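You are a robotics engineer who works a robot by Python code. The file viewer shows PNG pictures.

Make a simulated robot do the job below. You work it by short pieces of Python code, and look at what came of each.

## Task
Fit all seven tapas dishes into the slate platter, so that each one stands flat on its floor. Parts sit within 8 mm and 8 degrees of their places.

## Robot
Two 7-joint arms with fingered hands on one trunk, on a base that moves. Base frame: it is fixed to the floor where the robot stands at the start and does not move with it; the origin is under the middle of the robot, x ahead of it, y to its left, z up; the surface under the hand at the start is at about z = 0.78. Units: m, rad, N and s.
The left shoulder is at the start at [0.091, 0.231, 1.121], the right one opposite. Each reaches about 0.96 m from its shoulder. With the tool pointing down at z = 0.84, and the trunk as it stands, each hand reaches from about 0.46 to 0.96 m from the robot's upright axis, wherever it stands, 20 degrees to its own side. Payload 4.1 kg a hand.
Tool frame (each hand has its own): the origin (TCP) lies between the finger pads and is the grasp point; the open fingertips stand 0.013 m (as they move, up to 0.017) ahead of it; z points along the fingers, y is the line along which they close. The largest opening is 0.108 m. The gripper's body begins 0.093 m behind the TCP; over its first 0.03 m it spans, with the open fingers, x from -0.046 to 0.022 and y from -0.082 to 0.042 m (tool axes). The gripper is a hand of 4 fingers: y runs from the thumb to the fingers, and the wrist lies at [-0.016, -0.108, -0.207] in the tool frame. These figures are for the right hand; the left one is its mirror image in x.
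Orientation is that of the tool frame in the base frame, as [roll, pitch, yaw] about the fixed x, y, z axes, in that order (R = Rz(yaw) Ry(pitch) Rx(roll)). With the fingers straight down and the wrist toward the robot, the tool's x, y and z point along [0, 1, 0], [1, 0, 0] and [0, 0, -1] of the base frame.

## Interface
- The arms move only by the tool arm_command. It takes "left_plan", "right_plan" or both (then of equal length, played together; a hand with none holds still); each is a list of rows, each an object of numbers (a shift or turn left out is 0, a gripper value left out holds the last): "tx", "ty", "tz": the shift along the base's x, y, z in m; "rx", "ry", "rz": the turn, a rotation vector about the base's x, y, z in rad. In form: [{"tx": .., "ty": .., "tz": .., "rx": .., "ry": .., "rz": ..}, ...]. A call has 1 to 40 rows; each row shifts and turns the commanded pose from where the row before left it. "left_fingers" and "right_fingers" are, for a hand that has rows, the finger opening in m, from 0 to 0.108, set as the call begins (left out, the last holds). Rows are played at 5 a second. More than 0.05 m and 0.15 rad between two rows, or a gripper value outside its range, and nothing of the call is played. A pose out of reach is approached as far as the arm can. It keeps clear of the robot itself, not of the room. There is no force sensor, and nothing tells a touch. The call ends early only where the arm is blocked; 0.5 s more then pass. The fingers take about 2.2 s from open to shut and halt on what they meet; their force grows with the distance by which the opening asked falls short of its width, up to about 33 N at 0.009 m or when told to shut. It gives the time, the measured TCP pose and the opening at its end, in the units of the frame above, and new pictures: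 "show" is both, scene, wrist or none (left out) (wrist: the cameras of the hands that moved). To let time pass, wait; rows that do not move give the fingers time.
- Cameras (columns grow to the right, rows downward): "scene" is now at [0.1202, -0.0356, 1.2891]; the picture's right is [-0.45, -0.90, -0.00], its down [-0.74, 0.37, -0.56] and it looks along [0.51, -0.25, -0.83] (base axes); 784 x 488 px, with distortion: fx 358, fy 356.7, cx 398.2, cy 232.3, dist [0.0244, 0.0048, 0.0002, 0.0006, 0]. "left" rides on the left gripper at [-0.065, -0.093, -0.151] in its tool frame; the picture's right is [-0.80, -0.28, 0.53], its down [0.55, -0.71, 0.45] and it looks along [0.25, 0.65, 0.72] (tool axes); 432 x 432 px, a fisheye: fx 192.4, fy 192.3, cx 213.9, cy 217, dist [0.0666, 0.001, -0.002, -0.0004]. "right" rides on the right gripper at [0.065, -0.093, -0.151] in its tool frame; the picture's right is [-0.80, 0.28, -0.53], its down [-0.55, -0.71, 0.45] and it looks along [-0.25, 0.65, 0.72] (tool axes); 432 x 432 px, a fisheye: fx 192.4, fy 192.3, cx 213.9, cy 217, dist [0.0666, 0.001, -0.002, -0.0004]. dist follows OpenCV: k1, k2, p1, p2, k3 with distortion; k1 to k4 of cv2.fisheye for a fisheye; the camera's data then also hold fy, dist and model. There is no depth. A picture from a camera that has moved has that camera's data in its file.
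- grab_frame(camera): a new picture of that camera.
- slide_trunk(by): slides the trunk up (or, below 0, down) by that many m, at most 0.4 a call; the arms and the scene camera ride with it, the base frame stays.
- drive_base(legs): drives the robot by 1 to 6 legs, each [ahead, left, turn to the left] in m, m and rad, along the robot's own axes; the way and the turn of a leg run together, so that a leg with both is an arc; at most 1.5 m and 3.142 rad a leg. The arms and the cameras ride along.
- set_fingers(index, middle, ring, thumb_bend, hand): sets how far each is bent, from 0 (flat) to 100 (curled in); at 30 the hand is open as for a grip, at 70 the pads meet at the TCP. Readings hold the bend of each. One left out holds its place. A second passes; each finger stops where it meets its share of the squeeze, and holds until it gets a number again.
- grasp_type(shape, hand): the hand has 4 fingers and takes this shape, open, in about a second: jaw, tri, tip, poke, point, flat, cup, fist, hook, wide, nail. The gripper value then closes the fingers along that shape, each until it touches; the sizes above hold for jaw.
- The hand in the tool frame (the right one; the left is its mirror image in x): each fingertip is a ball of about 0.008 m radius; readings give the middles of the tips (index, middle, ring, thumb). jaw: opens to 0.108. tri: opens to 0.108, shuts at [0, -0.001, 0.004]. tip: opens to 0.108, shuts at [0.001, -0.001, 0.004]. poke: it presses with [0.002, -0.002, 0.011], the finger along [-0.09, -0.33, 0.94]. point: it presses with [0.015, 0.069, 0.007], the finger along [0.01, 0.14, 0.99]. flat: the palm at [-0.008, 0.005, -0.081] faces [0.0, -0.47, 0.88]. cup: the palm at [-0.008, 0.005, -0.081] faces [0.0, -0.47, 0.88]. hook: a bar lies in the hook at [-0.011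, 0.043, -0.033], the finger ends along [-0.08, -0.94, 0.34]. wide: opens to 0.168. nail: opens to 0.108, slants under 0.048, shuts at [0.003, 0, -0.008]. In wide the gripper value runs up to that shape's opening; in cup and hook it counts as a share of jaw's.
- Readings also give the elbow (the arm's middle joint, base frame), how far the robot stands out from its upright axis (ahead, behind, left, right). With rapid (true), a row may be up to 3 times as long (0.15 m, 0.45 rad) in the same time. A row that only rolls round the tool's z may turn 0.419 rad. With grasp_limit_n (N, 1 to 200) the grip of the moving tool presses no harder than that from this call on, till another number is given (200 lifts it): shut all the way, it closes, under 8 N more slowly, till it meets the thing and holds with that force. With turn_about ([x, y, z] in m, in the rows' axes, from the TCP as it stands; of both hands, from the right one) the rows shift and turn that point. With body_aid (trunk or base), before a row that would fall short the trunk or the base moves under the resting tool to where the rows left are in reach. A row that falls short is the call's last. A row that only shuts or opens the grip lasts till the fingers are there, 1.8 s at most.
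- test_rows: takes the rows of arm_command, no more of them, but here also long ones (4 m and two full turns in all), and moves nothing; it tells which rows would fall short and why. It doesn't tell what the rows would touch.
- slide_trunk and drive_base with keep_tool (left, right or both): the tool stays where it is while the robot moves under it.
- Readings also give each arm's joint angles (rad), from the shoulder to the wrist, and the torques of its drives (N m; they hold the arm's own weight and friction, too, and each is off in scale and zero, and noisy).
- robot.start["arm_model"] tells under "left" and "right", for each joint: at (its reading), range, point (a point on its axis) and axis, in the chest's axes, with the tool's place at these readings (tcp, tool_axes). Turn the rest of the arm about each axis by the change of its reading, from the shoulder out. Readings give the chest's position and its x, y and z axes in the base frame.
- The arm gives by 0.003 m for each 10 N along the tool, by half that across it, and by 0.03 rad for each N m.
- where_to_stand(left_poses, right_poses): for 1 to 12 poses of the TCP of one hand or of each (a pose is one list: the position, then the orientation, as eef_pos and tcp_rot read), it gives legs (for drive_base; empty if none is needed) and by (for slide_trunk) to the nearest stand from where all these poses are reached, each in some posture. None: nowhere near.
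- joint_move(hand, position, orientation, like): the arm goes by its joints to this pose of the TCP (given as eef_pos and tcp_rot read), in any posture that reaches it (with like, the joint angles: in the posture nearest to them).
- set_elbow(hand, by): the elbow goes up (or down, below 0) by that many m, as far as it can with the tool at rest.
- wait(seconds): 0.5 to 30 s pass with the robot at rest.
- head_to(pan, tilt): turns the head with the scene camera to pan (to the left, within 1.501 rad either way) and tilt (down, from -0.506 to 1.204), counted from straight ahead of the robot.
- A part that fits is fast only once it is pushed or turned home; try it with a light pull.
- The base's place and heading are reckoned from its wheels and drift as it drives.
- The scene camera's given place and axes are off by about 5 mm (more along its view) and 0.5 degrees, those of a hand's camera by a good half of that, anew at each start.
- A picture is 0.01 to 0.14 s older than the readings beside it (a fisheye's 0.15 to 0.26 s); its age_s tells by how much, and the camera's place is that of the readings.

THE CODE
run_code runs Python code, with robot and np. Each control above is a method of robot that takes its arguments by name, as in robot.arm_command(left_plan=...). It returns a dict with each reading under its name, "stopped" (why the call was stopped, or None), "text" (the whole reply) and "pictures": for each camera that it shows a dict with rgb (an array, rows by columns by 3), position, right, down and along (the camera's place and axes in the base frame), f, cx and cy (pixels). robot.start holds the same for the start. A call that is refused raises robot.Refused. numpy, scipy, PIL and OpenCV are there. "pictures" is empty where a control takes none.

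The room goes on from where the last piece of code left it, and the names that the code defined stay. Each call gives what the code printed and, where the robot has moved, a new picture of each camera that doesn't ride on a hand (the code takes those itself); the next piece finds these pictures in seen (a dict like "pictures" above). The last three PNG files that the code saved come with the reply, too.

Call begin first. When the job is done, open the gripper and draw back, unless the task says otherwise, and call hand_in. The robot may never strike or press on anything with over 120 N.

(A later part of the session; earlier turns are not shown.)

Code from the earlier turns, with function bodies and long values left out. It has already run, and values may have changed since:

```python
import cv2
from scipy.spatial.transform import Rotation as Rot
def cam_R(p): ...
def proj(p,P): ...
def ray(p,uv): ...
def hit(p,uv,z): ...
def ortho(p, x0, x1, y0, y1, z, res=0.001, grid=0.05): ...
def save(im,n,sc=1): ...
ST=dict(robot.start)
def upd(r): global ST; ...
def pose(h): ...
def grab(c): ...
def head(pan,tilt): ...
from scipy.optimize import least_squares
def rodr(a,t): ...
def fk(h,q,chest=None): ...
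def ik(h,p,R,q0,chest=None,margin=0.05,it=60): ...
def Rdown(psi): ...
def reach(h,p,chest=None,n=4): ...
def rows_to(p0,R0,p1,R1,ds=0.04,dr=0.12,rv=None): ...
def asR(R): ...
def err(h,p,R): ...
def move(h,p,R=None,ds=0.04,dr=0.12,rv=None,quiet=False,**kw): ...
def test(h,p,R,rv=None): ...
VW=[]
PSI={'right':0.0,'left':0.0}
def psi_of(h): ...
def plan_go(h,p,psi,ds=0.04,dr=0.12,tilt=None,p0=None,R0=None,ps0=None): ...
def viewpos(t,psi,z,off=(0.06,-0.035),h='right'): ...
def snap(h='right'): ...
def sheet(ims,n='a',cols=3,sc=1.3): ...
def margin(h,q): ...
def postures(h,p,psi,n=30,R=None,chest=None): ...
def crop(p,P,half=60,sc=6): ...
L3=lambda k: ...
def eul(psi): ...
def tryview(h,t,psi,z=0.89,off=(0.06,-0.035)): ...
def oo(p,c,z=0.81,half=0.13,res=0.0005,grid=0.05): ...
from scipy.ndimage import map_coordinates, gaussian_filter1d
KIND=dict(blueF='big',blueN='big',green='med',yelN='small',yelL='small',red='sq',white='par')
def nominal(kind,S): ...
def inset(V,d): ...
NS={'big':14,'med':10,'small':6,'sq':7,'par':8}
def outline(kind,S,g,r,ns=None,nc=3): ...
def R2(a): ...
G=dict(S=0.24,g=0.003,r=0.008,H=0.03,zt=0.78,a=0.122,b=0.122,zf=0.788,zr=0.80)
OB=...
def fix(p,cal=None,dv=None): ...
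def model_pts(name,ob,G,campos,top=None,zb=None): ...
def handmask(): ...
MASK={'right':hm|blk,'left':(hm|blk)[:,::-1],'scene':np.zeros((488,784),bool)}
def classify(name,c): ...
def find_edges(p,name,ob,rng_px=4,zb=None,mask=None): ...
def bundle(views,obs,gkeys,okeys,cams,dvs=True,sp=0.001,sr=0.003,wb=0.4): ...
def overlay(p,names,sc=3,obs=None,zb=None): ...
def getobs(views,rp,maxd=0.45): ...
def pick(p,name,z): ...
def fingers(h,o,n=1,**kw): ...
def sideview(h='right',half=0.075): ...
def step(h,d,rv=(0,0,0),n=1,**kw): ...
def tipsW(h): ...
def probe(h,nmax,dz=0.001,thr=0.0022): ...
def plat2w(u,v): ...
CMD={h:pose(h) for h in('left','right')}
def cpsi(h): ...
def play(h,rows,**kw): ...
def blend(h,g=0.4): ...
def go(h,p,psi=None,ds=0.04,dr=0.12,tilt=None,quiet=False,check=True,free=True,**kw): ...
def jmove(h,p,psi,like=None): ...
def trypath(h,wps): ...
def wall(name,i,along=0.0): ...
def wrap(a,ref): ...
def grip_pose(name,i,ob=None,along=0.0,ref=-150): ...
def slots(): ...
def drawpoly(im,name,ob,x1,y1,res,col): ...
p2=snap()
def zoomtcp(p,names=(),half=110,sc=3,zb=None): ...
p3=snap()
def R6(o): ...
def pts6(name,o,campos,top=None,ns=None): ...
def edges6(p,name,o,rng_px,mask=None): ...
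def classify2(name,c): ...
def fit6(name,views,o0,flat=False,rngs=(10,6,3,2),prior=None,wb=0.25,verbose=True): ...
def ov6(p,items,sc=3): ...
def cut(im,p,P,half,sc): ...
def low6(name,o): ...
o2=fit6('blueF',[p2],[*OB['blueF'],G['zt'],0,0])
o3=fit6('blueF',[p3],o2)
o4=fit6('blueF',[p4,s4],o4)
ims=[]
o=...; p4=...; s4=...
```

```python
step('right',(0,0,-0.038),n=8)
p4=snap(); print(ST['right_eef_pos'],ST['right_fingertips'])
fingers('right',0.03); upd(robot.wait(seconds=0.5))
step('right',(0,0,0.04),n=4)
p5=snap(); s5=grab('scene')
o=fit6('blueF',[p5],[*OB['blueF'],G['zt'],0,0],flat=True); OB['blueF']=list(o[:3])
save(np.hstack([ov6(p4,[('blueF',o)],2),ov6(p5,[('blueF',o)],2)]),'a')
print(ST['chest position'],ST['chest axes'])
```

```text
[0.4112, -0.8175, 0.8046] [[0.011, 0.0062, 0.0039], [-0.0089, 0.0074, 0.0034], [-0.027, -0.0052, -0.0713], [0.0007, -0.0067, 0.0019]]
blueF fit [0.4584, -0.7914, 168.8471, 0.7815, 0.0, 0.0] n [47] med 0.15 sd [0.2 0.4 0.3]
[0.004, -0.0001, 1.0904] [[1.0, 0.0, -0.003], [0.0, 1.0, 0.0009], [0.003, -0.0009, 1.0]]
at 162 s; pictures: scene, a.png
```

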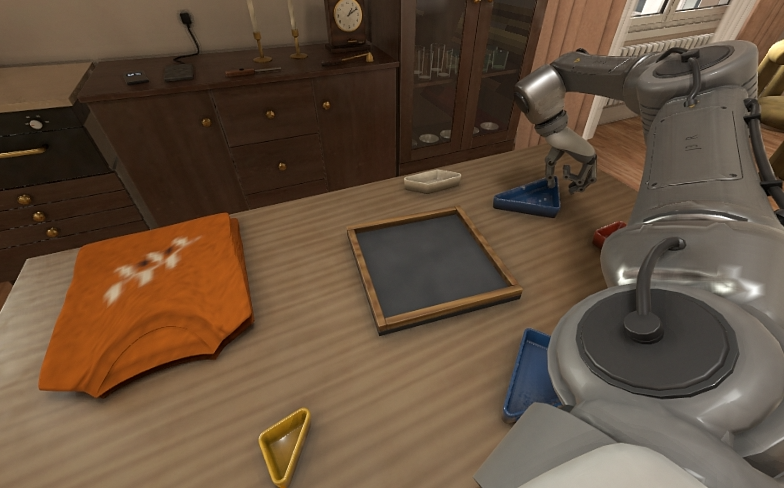

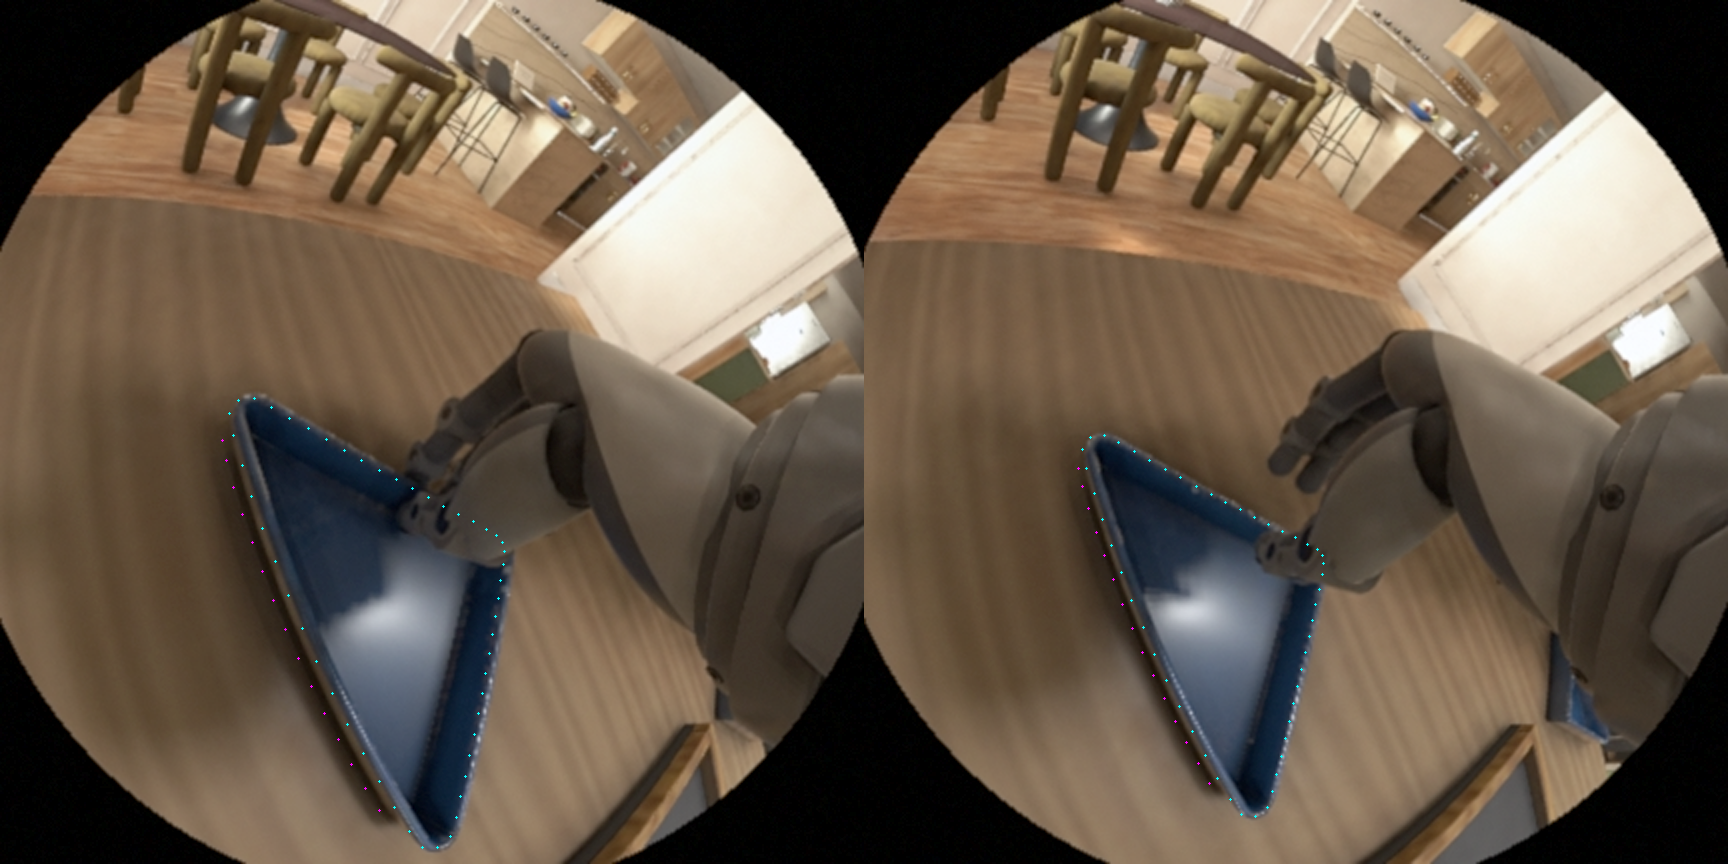

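```python
al=np.radians(24); TL=(al,0,0)
xy,ps=grip_pose('blueF',0); print(xy,ps)
fingers('right',0.02)
go('right',[*xy,0.845],ps,tilt=TL,check=2)
go('right',[*xy,0.825],ps,tilt=TL,ds=0.01)
go('right',[*xy,0.802],ps,tilt=TL,ds=0.006)
print(tipsW('right')); p2=snap()
fingers('right',0.0); upd(robot.wait(seconds=1))
print(ST['right_fingertips'],ST['right_opening'],ST['right_bend'],ST['right_eef_pos'])
p3=snap(); s3=grab('scene')
o=fit6('blueF',[p3,s3],[*OB['blueF'],G['zt'],0,0]); print(low6('blueF',o))
step('right',(0,0,0.015),n=4)
p4=snap(); s4=grab('scene')
print(ST['right_fingertips'],ST['right_opening'],ST['right_bend'],ST['right_eef_pos'])
o4=fit6('blueF',[p4,s4],o+[0,0,0,0.012,0,0]); print(low6('blueF',o4))
save(np.vstack([np.hstack([ov6(pp,[('blueF',oo_)],2),cut(ov6(ss,[('blueF',oo_)],8),ss,(0.44,-0.8,0.82),54,8)]) for pp,ss,oo_ in [(p3,s3,o),(p4,s4,o4)]]),'a',0.8)
```

```text
[ 0.41521996 -0.82031956] -146.15294589845846
right at [0.415, -0.8195, 0.8452] psi -146.5 err mm [ 0.2 -0.8 -0.2] deg [-0.  -0.   0.3] q [ 0.88  1.74 -1.42  0.86 -1.25  1.37 -1.27]
right at [0.4148, -0.8218, 0.8233] psi -145.8 err mm [0.4 1.5 1.7] deg [ 0.1  0.2 -0.2] q [ 0.84  1.72 -1.42  0.86 -1.23  1.32 -1.28]
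right at [0.4152, -0.8191, 0.8007] psi -145.8 err mm [ 0.  -1.2  1.3] deg [ 0.1  0.2 -0.2] q [ 0.81  1.69 -1.43  0.85 -1.21  1.28 -1.27]
[[ 0.40818386 -0.83415238  0.78874718]
 [ 0.39891453 -0.819772    0.79029126]
 [ 0.3851662  -0.80588938  0.85766148]
 [ 0.42903778 -0.80827184  0.80559865]]
[[0.0092, 0.007, 0.0038], [-0.0084, 0.0086, 0.0045], [-0.0269, -0.0046, -0.0705], [0.0006, -0.0068, 0.0035]] 0.0 [70.0, 70.0, 100.0, 70.0] [0.4151, -0.8192, 0.8005]
blueF fit [0.4607, -0.79, 169.8124, 0.7848, 4.6313, -2.7487] n [55, 70] med 0.19 sd [0.3 0.3 0.1 0.3 0.5 0.5]
(np.float64(0.776719264942765), np.float64(0.7947140852495581))
[[0.0092, 0.007, 0.0038], [-0.0084, 0.0086, 0.0045], [-0.0269, -0.0046, -0.0705], [0.0006, -0.0068, 0.0035]] 0.0 [70.0, 70.0, 100.0, 70.0] [0.4139, -0.8211, 0.8164]
blueF fit [0.4591, -0.7888, 169.4527, 0.802, 4.0564, -3.707] n [66, 46] med 0.13 sd [0.2 0.4 0.2 0.3 0.5 0.6]
(np.float64(0.7950276987413388), np.float64(0.8118205843198408))
at 172 s; pictures: scene, a.png
```

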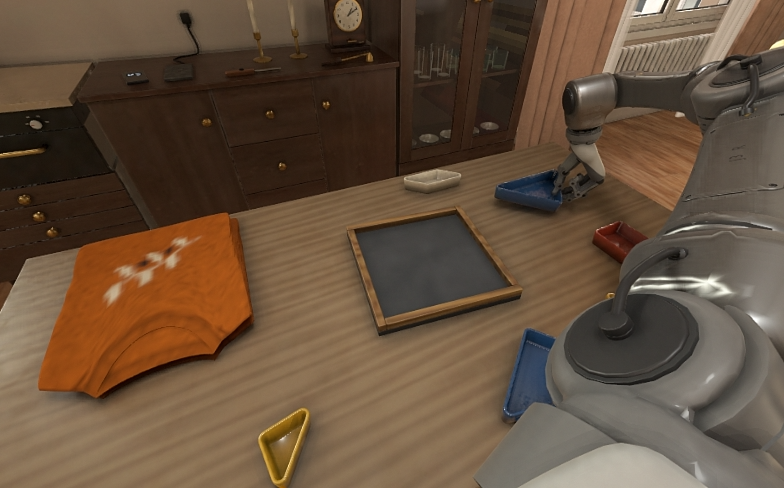

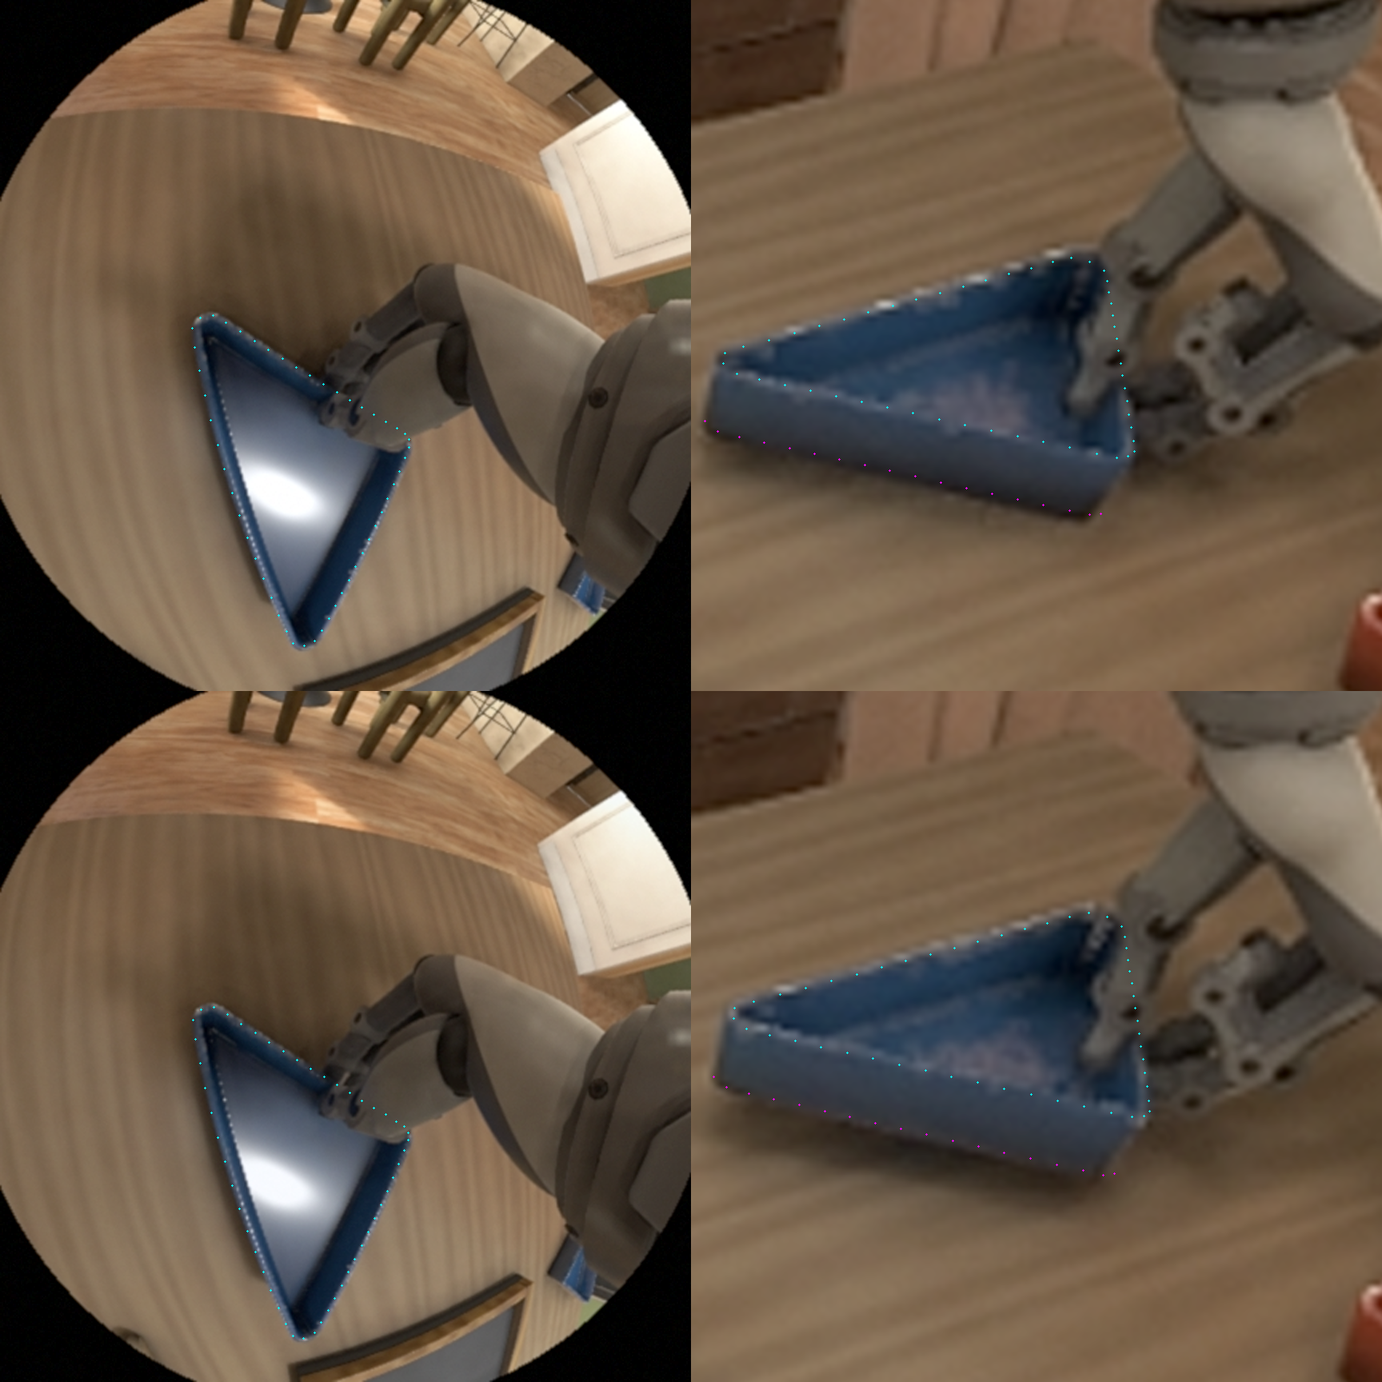

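```python
PHI=0; SL=slots(); ASG=dict(A='blueN',B='blueF',S1='yelL',Q='red',S2='yelN',P='white',M='green')
print({k:np.round(v,4).tolist() for k,v in SL.items()})
def tool_of(p,h): return np.array(p['st'][h+'_eef_pos']),Rot.from_euler('xyz',p['st'][h+'_tcp_rot']).as_matrix()
def rel(o,tool):
    P,R=tool; return R.T@(np.array([o[0],o[1],o[3]])-P),R.T@R6(o)
def to6(t,R,ref=0):
    z=R[:,2]; ax=np.cross([0,0,1],z); s=np.linalg.norm(ax); rv=ax/max(s,1e-12)*np.arctan2(s,z[2])
    Rz=Rot.from_rotvec(-rv).as_matrix()@R
    return np.array([t[0],t[1],wrap(np.degrees(np.arctan2(Rz[1,0],Rz[0,0])),ref),t[2],*np.degrees(rv[:2])])
def held6(T,tool,ref=0):
    P,R=tool; return to6(P+R@T[0],R@T[1],ref)
def tool_for(T,o,ref):
    R=R6(o)@T[1].T; P=np.array([o[0],o[1],o[3]])-R@T[0]
    psi=wrap(np.degrees(np.arctan2(R[1,1],R[0,1])),ref)
    return P,psi,Rot.from_matrix(Rdown(np.radians(psi)).T@R).as_rotvec()
def carry(h,T,o,ref=None,**kw):
    P,psi,tl=tool_for(T,o,PSI[h] if ref is None else ref); kw.setdefault('ds',0.015); kw.setdefault('dr',0.08)
    return go(h,P,psi,tilt=tl,**kw)
def look(name,T,h='right',scene=True,show=True,rngs=(6,3,2),others=(),**kw):
    p=snap(h); s=grab('scene'); tool=tool_of(p,h); o0=held6(T,tool)
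    ow=fit6(name,[p],o0,rngs=rngs,**kw)
    o=fit6(name,[p,s],ow,rngs=rngs,**kw) if scene else ow
    print('  pred',np.round(o0,4).tolist(),'low/high',np.round(low6(name,o),4),'tips',ST[h+'_fingertips'])
    if show:
        it=[(name,o)]+list(others)
        save(np.hstack([ov6(p,it,2),cut(ov6(s,it,6),s,(o[0],o[1],o[3]),72,6)]),'a')
    return o,rel(o,tool),p,s
TH=rel(o4,tool_of(p4,'right'))
carry('right',TH,[*o4[:3],0.85,0,0],ds=0.01)
tg=np.array([*SL['B'],0.85,0,0]); tg[:2]+=R2(np.radians(OB['plat'][2]))@np.array([-0.004,0])
carry('right',TH,tg)
upd(robot.head_to(pan=-0.75,tilt=0.72))
tg[3]=0.825; carry('right',TH,tg,ds=0.008)
o,TH2,p,s=look('blueF',TH)
print(TH[0],TH2[0],np.degrees(Rot.from_matrix(TH2[1]@TH[1].T).as_rotvec()))
```

```text
{'A': [0.5011, -0.3599, -112.8342], 'B': [0.5441, -0.4653, 157.1658], 'S1': [0.4006, -0.3394, -22.8342], 'Q': [0.4142, -0.4106, 22.1658], 'S2': [0.4542, -0.4711, 67.1658], 'P': [0.4625, -0.5292, -22.8342], 'M': [0.3644, -0.477, -157.8342]}
right at [0.4149, -0.8209, 0.869] psi -145.9 err mm [0.1 1.  0.6] deg [-0.  -0.3  0.4] q [ 0.96  1.74 -1.39  0.89 -1.42  1.46 -1.2 ]
right at [0.4903, -0.4858, 0.8689] psi -157.8 err mm [0.3 1.1 0.7] deg [-0.   0.1  0. ] q [ 1.19  1.59 -1.33  1.68 -1.44  1.67 -0.03]
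right at [0.4886, -0.4856, 0.8447] psi -157.8 err mm [ 2.   0.9 -0.1] deg [-0.   0.1  0. ] q [ 1.16  1.57 -1.34  1.68 -1.46  1.62 -0.02]
blueF fit [0.5416, -0.4672, 154.3047, 0.8301, -0.2073, 1.3879] n [62] med 0.19 sd [1.1 0.3 0.1 1.1 2.6 1.2]
blueF fit [0.5405, -0.4669, 154.3759, 0.8283, 3.3019, 2.5439] n [62, 49] med 0.21 sd [0.4 0.3 0.1 0.3 0.7 0.6]
  pred [0.5398, -0.4642, 157.1169, 0.8251, 0.001, -0.0758] low/high [0.8227 0.8331] tips [[0.0058, 0.0077, 0.0032], [-0.0111, 0.0069, 0.0032], [-0.0269, -0.0046, -0.0705], [0.0011, -0.0076, 0.0036]]
[-0.00157171 -0.04496541  0.03566527] [ 0.00125905 -0.04566356  0.03261725] [-1.37901407 -2.93795657  3.84027329]
at 183 s; pictures: scene, a.png
```

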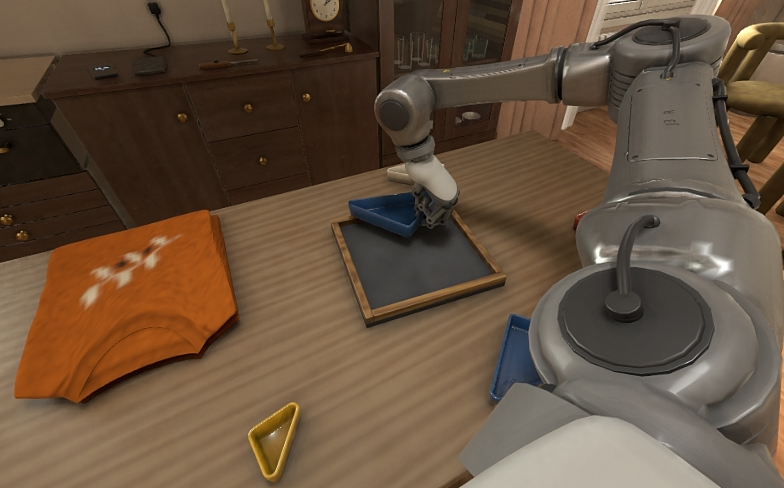

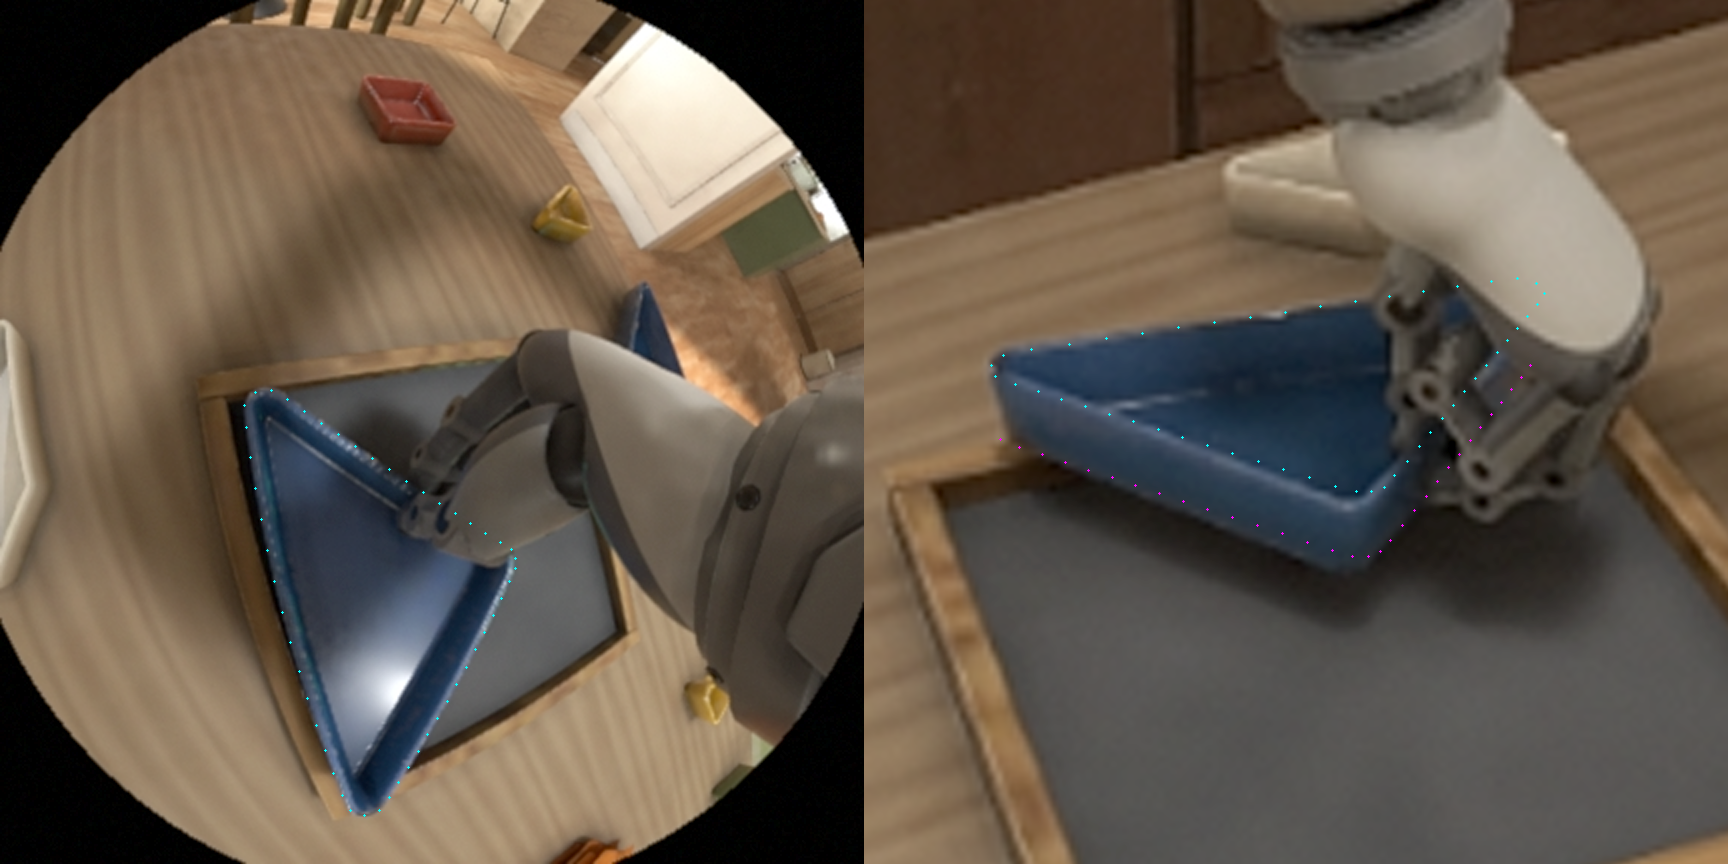

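```python
def gripprior(gp,p,h='right',sd=0.001):
    P,R=tool_of(p,h)
    return lambda o:(np.array([o[0],o[1],o[3]])+R6(o)@gp-P)/sd*0.8
GP=np.r_[wall('blueF',0)[0],0.801-G['zt']]
o=fit6('blueF',[p],o,rngs=(3,2),prior=gripprior(GP,p)); o=fit6('blueF',[p,s],o,rngs=(4,2),prior=gripprior(GP,p))
def look(name,T,h='right',scene=True,show=True,rngs=(6,3,2),others=(),flat=False):
    p=snap(h); s=grab('scene'); tool=tool_of(p,h); o0=held6(T,tool)
    if flat:
        o1=o0.copy(); o1[3:]=[G['zf'] if flat is True else flat,0,0]; o=fit6(name,[p],o1,rngs=rngs,flat=True)
    else:
        ow=fit6(name,[p],o0,rngs=rngs,prior=gripprior(GP,p,h))
        o=fit6(name,[p,s],ow,rngs=rngs[1:],prior=gripprior(GP,p,h)) if scene else ow
    print('  pred',np.round(o0,4).tolist(),'low/high',np.round(low6(name,o),4),'tips',ST[h+'_fingertips'])
    if show:
        it=[(name,o)]+list(others)
        save(np.hstack([ov6(p,it,2),cut(ov6(s,it,6),s,(o[0],o[1],o[3]),72,6)]),'a')
    return o,rel(o,tool),p,s
TH=rel(o,tool_of(p,'right'))
def off(slot,du,dv,z,dyaw=0):
    t=np.array([*SL[slot],z,0,0]); t[:2]+=R2(np.radians(OB['plat'][2]))@np.array([du,dv]); t[2]+=dyaw; return t
def inplat(o):
    d=R2(-np.radians(OB['plat'][2]))@(np.array(o[:2])-OB['plat'][:2]); return d
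def dev(slot,o):
    d=R2(-np.radians(OB['plat'][2]))@(np.array(o[:2])-SL[slot][:2]); return np.round([d[0]*1e3,d[1]*1e3,wrap(o[2]-SL[slot][2],0)],1)
carry('right',TH,off('B',-0.007,0,0.818),ds=0.005)
carry('right',TH,off('B',-0.007,0,0.803),ds=0.004)
o,TH,p,s=look('blueF',TH); print(dev('B',o))
```

```text
blueF fit [0.541, -0.4674, 154.3327, 0.8296, 1.3893, 1.8947] n [62] med 0.19 sd [0.8 0.3 0.1 0.7 1.7 1. ]
blueF fit [0.5405, -0.4669, 154.3727, 0.8283, 3.2832, 2.5042] n [63, 49] med 0.2 sd [0.3 0.3 0.1 0.3 0.6 0.5]
right at [0.4862, -0.4832, 0.8344] psi -153.6 err mm [ 1.1  0.8 -1.3] deg [ 0.2 -0.2 -0. ] q [ 1.15  1.57 -1.35  1.75 -1.54  1.59  0.02]
right at [0.4877, -0.4817, 0.8177] psi -153.5 err mm [-0.4 -0.7  0.4] deg [ 0.1 -0.3 -0.1] q [ 1.12  1.55 -1.35  1.74 -1.56  1.56  0.02]
blueF fit [0.5391, -0.4612, 158.7562, 0.8048, 0.3893, -2.9459] n [61] med 0.18 sd [0.8 0.4 0.1 0.8 1.9 1.1]
blueF fit [0.5422, -0.4567, 158.7577, 0.8015, -3.2683, -3.9758] n [53, 61] med 0.11 sd [0.5 0.6 0.1 0.4 0.7 0.5]
  pred [0.5384, -0.4621, 157.2128, 0.8031, -0.0808, 0.37] low/high [0.7953 0.8074] tips [[0.0081, 0.0053, 0.0028], [-0.0078, 0.0057, 0.0043], [-0.0269, -0.0046, -0.0705], [0.0011, -0.0076, 0.0036]]
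[-5.1  7.2  1.6]
at 186 s; pictures: scene, a.png
```

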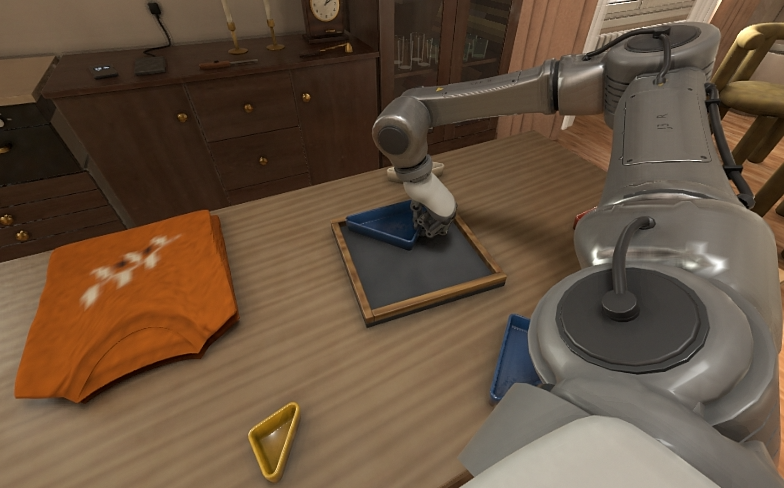

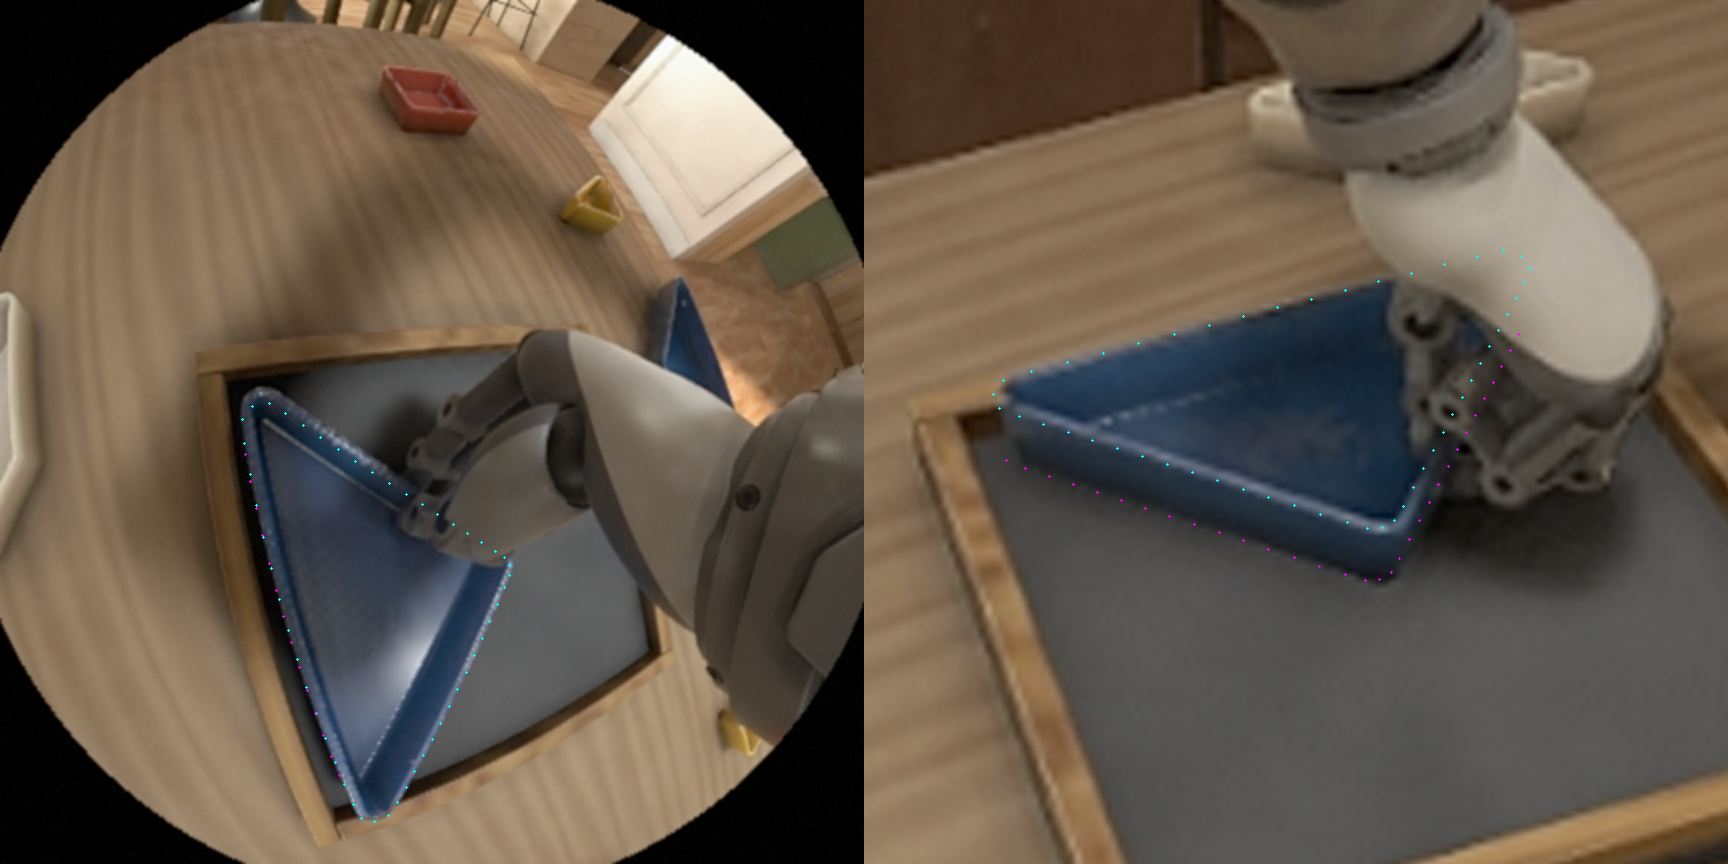

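```python
P,R=CMD['right']
go('right',[P[0],P[1],0.8138],-155.3,tilt=(np.radians(19),0,0),ds=0.002,dr=0.02,free=False)
o,TH,p,s=look('blueF',TH,flat=True); print(dev('B',o))
fit6('blueF',[p],o,rngs=(3,2),prior=gripprior(GP,p))
```

```text
right at [0.4883, -0.482, 0.816] psi -155.5 err mm [-0.8 -0.1 -2.2] deg [0.1 0.2 0.3] q [ 1.1   1.55 -1.35  1.68 -1.48  1.56 -0.07]
blueF fit [0.5397, -0.45, 162.4776, 0.7948, 0.0, 0.0] n [43] med 0.12 sd [0.2 0.5 0.1]
  pred [0.5416, -0.4552, 158.5388, 0.7989, 1.3977, -1.6581] low/high [0.7948 0.7948] tips [[0.0115, 0.005, 0.0028], [-0.0082, 0.0073, 0.0041], [-0.0269, -0.0046, -0.0705], [0.0009, -0.0082, 0.0037]]
[-9.9 12.5  5.3]
blueF fit [0.5362, -0.4552, 162.7517, 0.7975, 7.7143, 1.6305] n [56] med 0.08 sd [0.6 0.4 0.2 0.5 1.3 1. ]
at 188 s; pictures: scene, a.png
```

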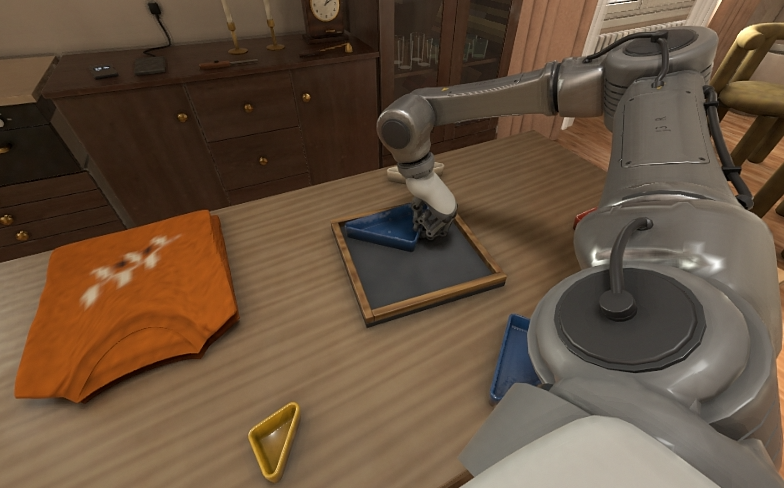

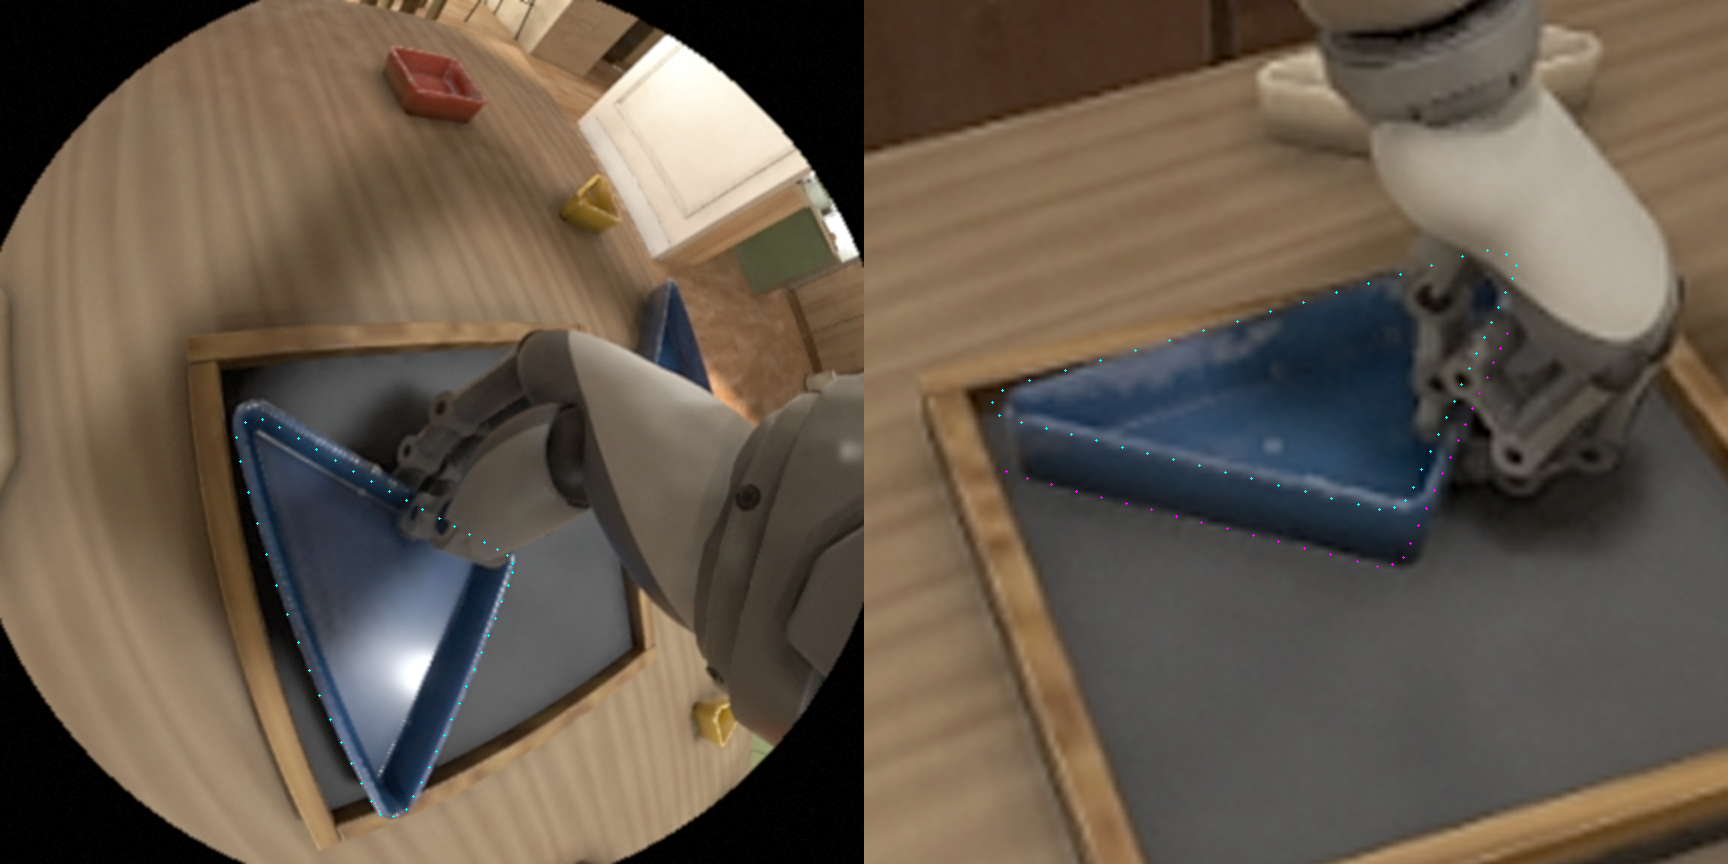

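```python
from scipy.optimize import minimize
def crest_pts(name,d):
    r=G['r']-d
    return outline(KIND[name],G['S'],G['g']+d,max(r,0.0005),ns=3*NS[KIND[name]],nc=4)
def ridge_fn(p,name,wd=0.0036,dc=0.0023,mask=None):
    q=fix(p); L=np.log(p['rgb'].astype(np.float32).max(2)+12); L=cv2.GaussianBlur(L,(0,0),0.6); M=MASK[p['cam']] if mask is None else mask
    Pc,N=crest_pts(name,dc); z=np.full(len(Pc),G['H']-0.0008)
    S=np.stack([np.c_[Pc,z],np.c_[Pc+wd*N,z],np.c_[Pc-wd*N,z]])
    def f(o,det=False):
        uv=proj(q,S@R6(o).T+np.array([o[0],o[1],o[3]])); H,W=L.shape
        ok=((uv[...,0]>1)&(uv[...,0]<W-2)&(uv[...,1]>1)&(uv[...,1]<H-2)).all(0)
        ok[ok]&=~M[uv[0,ok,1].astype(int),uv[0,ok,0].astype(int)]
        v=map_coordinates(L,[uv[...,1].clip(0,H-1),uv[...,0].clip(0,W-1)],order=1)
        a=np.tanh((v[0]-v[1])/0.5); b=np.tanh((v[0]-v[2])/0.5)
        r=(a+b)/2*ok
        return r if det else r.sum()/len(r)
    return f
def rfit(name,views,o0,span=(0.008,6),flat=True,prior=None,verbose=True):
    fs=[ridge_fn(p,name) for p in views]; o0=np.array(o0,float)
    F=lambda o:sum(f(o) for f in fs)/len(fs)-(0 if prior is None else 0.002*(prior(o)**2).sum())
    cand=[]
    for dx in np.arange(-span[0],span[0]+1e-6,0.002):
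        for dy in np.arange(-span[0],span[0]+1e-6,0.002):
            for da in np.arange(-span[1],span[1]+1e-6,1.5):
                o=o0+[dx,dy,da,0,0,0]; cand.append((F(o),tuple(o)))
    cand.sort(reverse=True); n=3 if flat else 6; sc=np.array([1e-3,1e-3,1,1e-3,2,2])[:n]; best=None
    for c in cand[:3]:
        b=np.array(c[1]); g=lambda x:-F(b+np.r_[x*sc,np.zeros(6-n)])
        r=minimize(g,np.zeros(n),method='Nelder-Mead',options=dict(initial_simplex=np.vstack([np.zeros(n),np.eye(n)]),xatol=0.03,fatol=1e-5))
        if best is None or r.fun<best[0]: best=(r.fun,b+np.r_[r.x*sc,np.zeros(6-n)])
    if verbose: print(name,'ridge',np.round(best[1],4).tolist(),'score %.3f'%-best[0])
    return best[1]
def platview(p,items=(),z=None,res=0.0004,half=0.16,slots_=False,c=(0,0)):
    z=G['zf']+G['H']-0.001 if z is None else z
    us=np.arange(half,-half,-res); U,V=np.meshgrid(us+c[0],us+c[1],indexing='ij'); R=R2(np.radians(OB['plat'][2]))
    W=np.stack([U,V],-1)@R.T+OB['plat'][:2]
    q=fix(p); uv=proj(q,np.concatenate([W,np.full(U.shape+(1,),z)],-1)).astype(np.float32)
    im=cv2.remap(p['rgb'],uv[...,0],uv[...,1],cv2.INTER_CUBIC); im=(255*(im/255.)**0.75).astype(np.uint8)
    def px(Pw,zz):
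        Pw=np.c_[Pw,np.broadcast_to(zz,len(Pw))]; cp=q['position']; Pw=cp+(Pw-cp)*((z-cp[2])/(Pw[:,2]-cp[2]))[:,None]
        l=(Pw[:,:2]-OB['plat'][:2])@R; return np.c_[(half+c[1]-l[:,1])/res,(half+c[0]-l[:,0])/res]
    for name,o in items:
        P,N=outline(KIND[name],G['S'],G['g'],G['r']); W=np.c_[P,np.full(len(P),G['H']-0.001)]@R6(o).T+[o[0],o[1],o[3]]
        for u in px(W[:,:2],W[:,2]): cv2.circle(im,tuple(np.round(u).astype(int).tolist()),1,(0,255,255),-1)
    f=np.linspace(-1,1,21); a=G['a']; e=np.ones(21)
    P=np.vstack([np.c_[e,f],np.c_[-e,f],np.c_[f,e],np.c_[f,-e]])*a@R.T+OB['plat'][:2]
    for u in px(P,G['zr']): cv2.circle(im,tuple(np.round(u).astype(int).tolist()),1,(255,255,255),-1)
    return im
G['a']=G['b']=0.1211
for k,vs in [('blueF',[7,8]),('red',[9,10]),('yelN',[11]),('white',[13,14]),('green',[15])]:
    o0=[*OB[k],G['zt'],0,0] if k!='blueF' else [0.4574,-0.7903,164.6,G['zt'],0,0]
    print(np.round(o0,4)); [rfit(k,[VW[i]],o0,(0.002,1.5)) for i in vs]
o=rfit('blueF',[p],[0.5362,-0.4552,162,G['zf'],0,0]); print(dev('B',o))
rfit('blueF',[p],o,(0,0),flat=False)
save(np.hstack([platview(p,[('blueF',o)]),platview(s,[('blueF',o)])]),'a')
```

```text
[  0.4574  -0.7903 164.6      0.7815   0.       0.    ]
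blueF ridge [0.4556, -0.791, 164.3526, 0.7815, 0.0, 0.0] score 0.299
blueF ridge [0.4574, -0.7898, 164.6866, 0.7815, 0.0, 0.0] score 0.298
[  0.244   -0.7855 -13.7666   0.7815   0.       0.    ]
red ridge [0.2429, -0.7878, -13.9619, 0.7815, 0.0, 0.0] score 0.488
red ridge [0.244, -0.785, -13.9148, 0.7815, 0.0, 0.0] score 0.416
[  0.1499  -0.6092 105.069    0.7815   0.       0.    ]
yelN ridge [0.149, -0.6081, 104.3772, 0.7815, 0.0, 0.0] score 0.616
[   0.6703   -0.6498 -105.484     0.7815    0.        0.    ]
white ridge [0.6703, -0.6485, -105.006, 0.7815, 0.0, 0.0] score 0.653
white ridge [0.6701, -0.6481, -104.7648, 0.7815, 0.0, 0.0] score 0.632
[  0.3761   0.1975 182.8576   0.7815   0.       0.    ]
green ridge [0.3756, 0.1986, 182.9582, 0.7815, 0.0, 0.0] score 0.459
blueF ridge [0.5411, -0.4472, 163.2677, 0.7948, 0.0, 0.0] score 0.392
[-9.7 15.5  6.1]
blueF ridge [0.5411, -0.4444, 162.3431, 0.7902, 1.7337, -1.216] score 0.498
at 188 s; pictures: a.png
```

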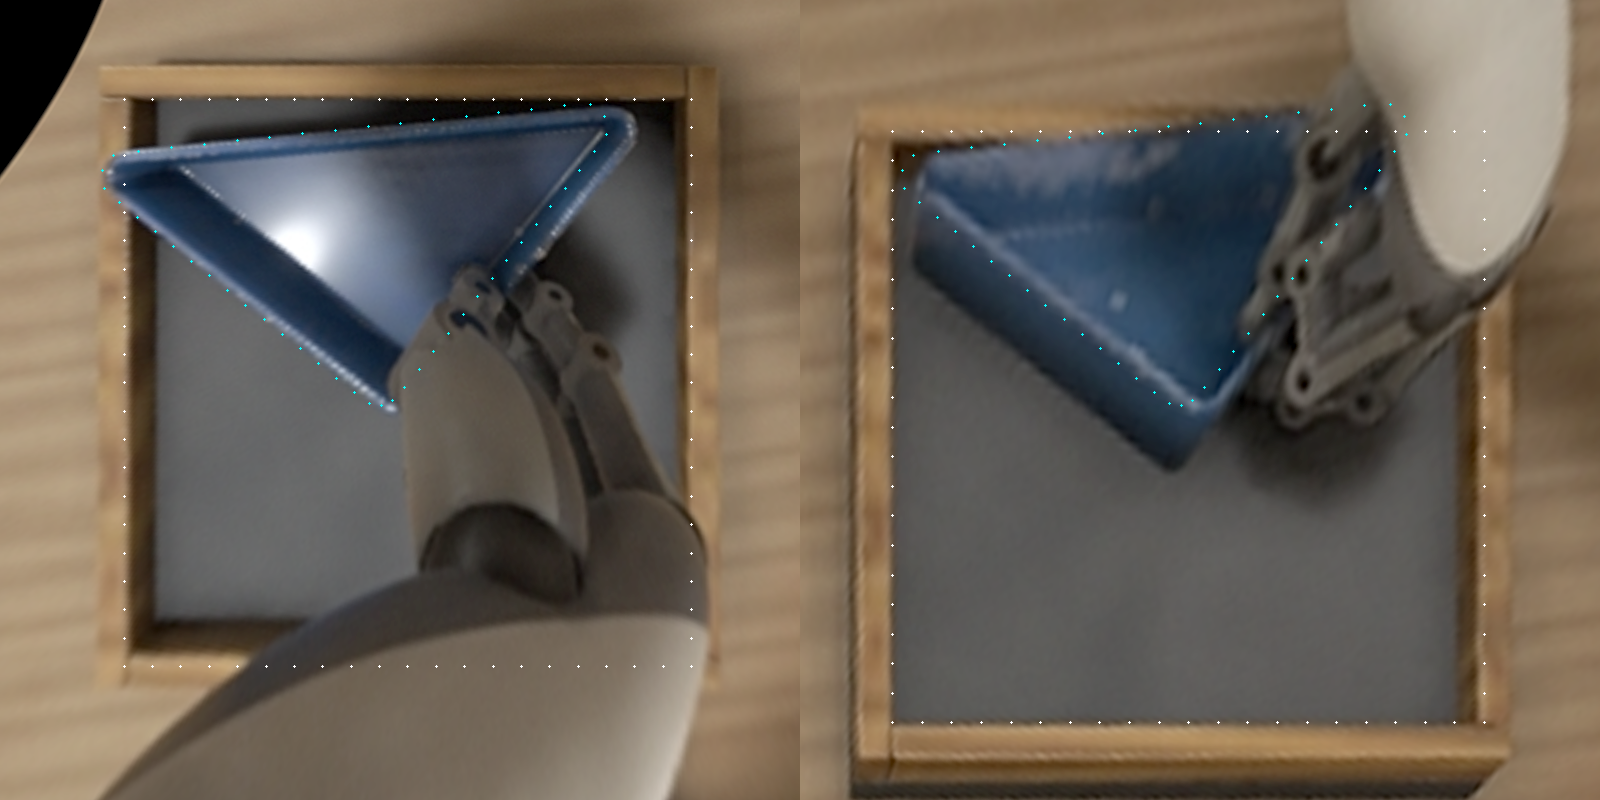

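```python
P,R=CMD['right']
P2=P.copy(); P2[:2]+=R2(np.radians(OB['plat'][2]))@np.array([0.0,-0.004]); P2[2]+=0.0008
go('right',P2,-159,tilt=(np.radians(14),0,0),ds=0.002,dr=0.02,free=False)
p=snap(); print(ST['right_fingertips'])
fingers('right',0.016); upd(robot.wait(seconds=0.5))
pb=snap()
step('right',(0,0,0.04),n=5)
go('right',viewpos((0.49,-0.44),-140,0.90),-140)
pc=snap(); s=grab('scene')
o=rfit('blueF',[pc],[*SL['B'],G['zf'],0,0],(0.012,6)); print(dev('B',o))
sheet([platview(p,[('blueF',o)]),platview(pb,[('blueF',o)]),platview(pc,[('blueF',o)]),platview(s,[('blueF',o)])],'a',2,1)
```

```text
right at [0.4871, -0.4851, 0.8151] psi -159.2 err mm [-1.2 -0.7 -0.5] deg [-0.2 -0.1  0.2] q [ 1.12  1.5  -1.36  1.61 -1.46  1.66 -0.03]
[[0.0051, 0.0069, 0.0036], [-0.0077, 0.0061, 0.0045], [-0.0269, -0.0046, -0.0705], [0.0002, -0.0077, 0.002]]
right at [0.4257, -0.4156, 0.9009] psi -140.1 err mm [-1.1 -0.9 -0.9] deg [0.2 0.5 0.1] q [ 1.44  1.47 -1.53  1.9  -1.42  1.95  0.  ]
blueF ridge [0.5366, -0.4656, 155.4077, 0.7948, 0.0, 0.0] score 0.597
[-6.8 -3.2 -1.8]
at 196 s; pictures: scene, a.png
```

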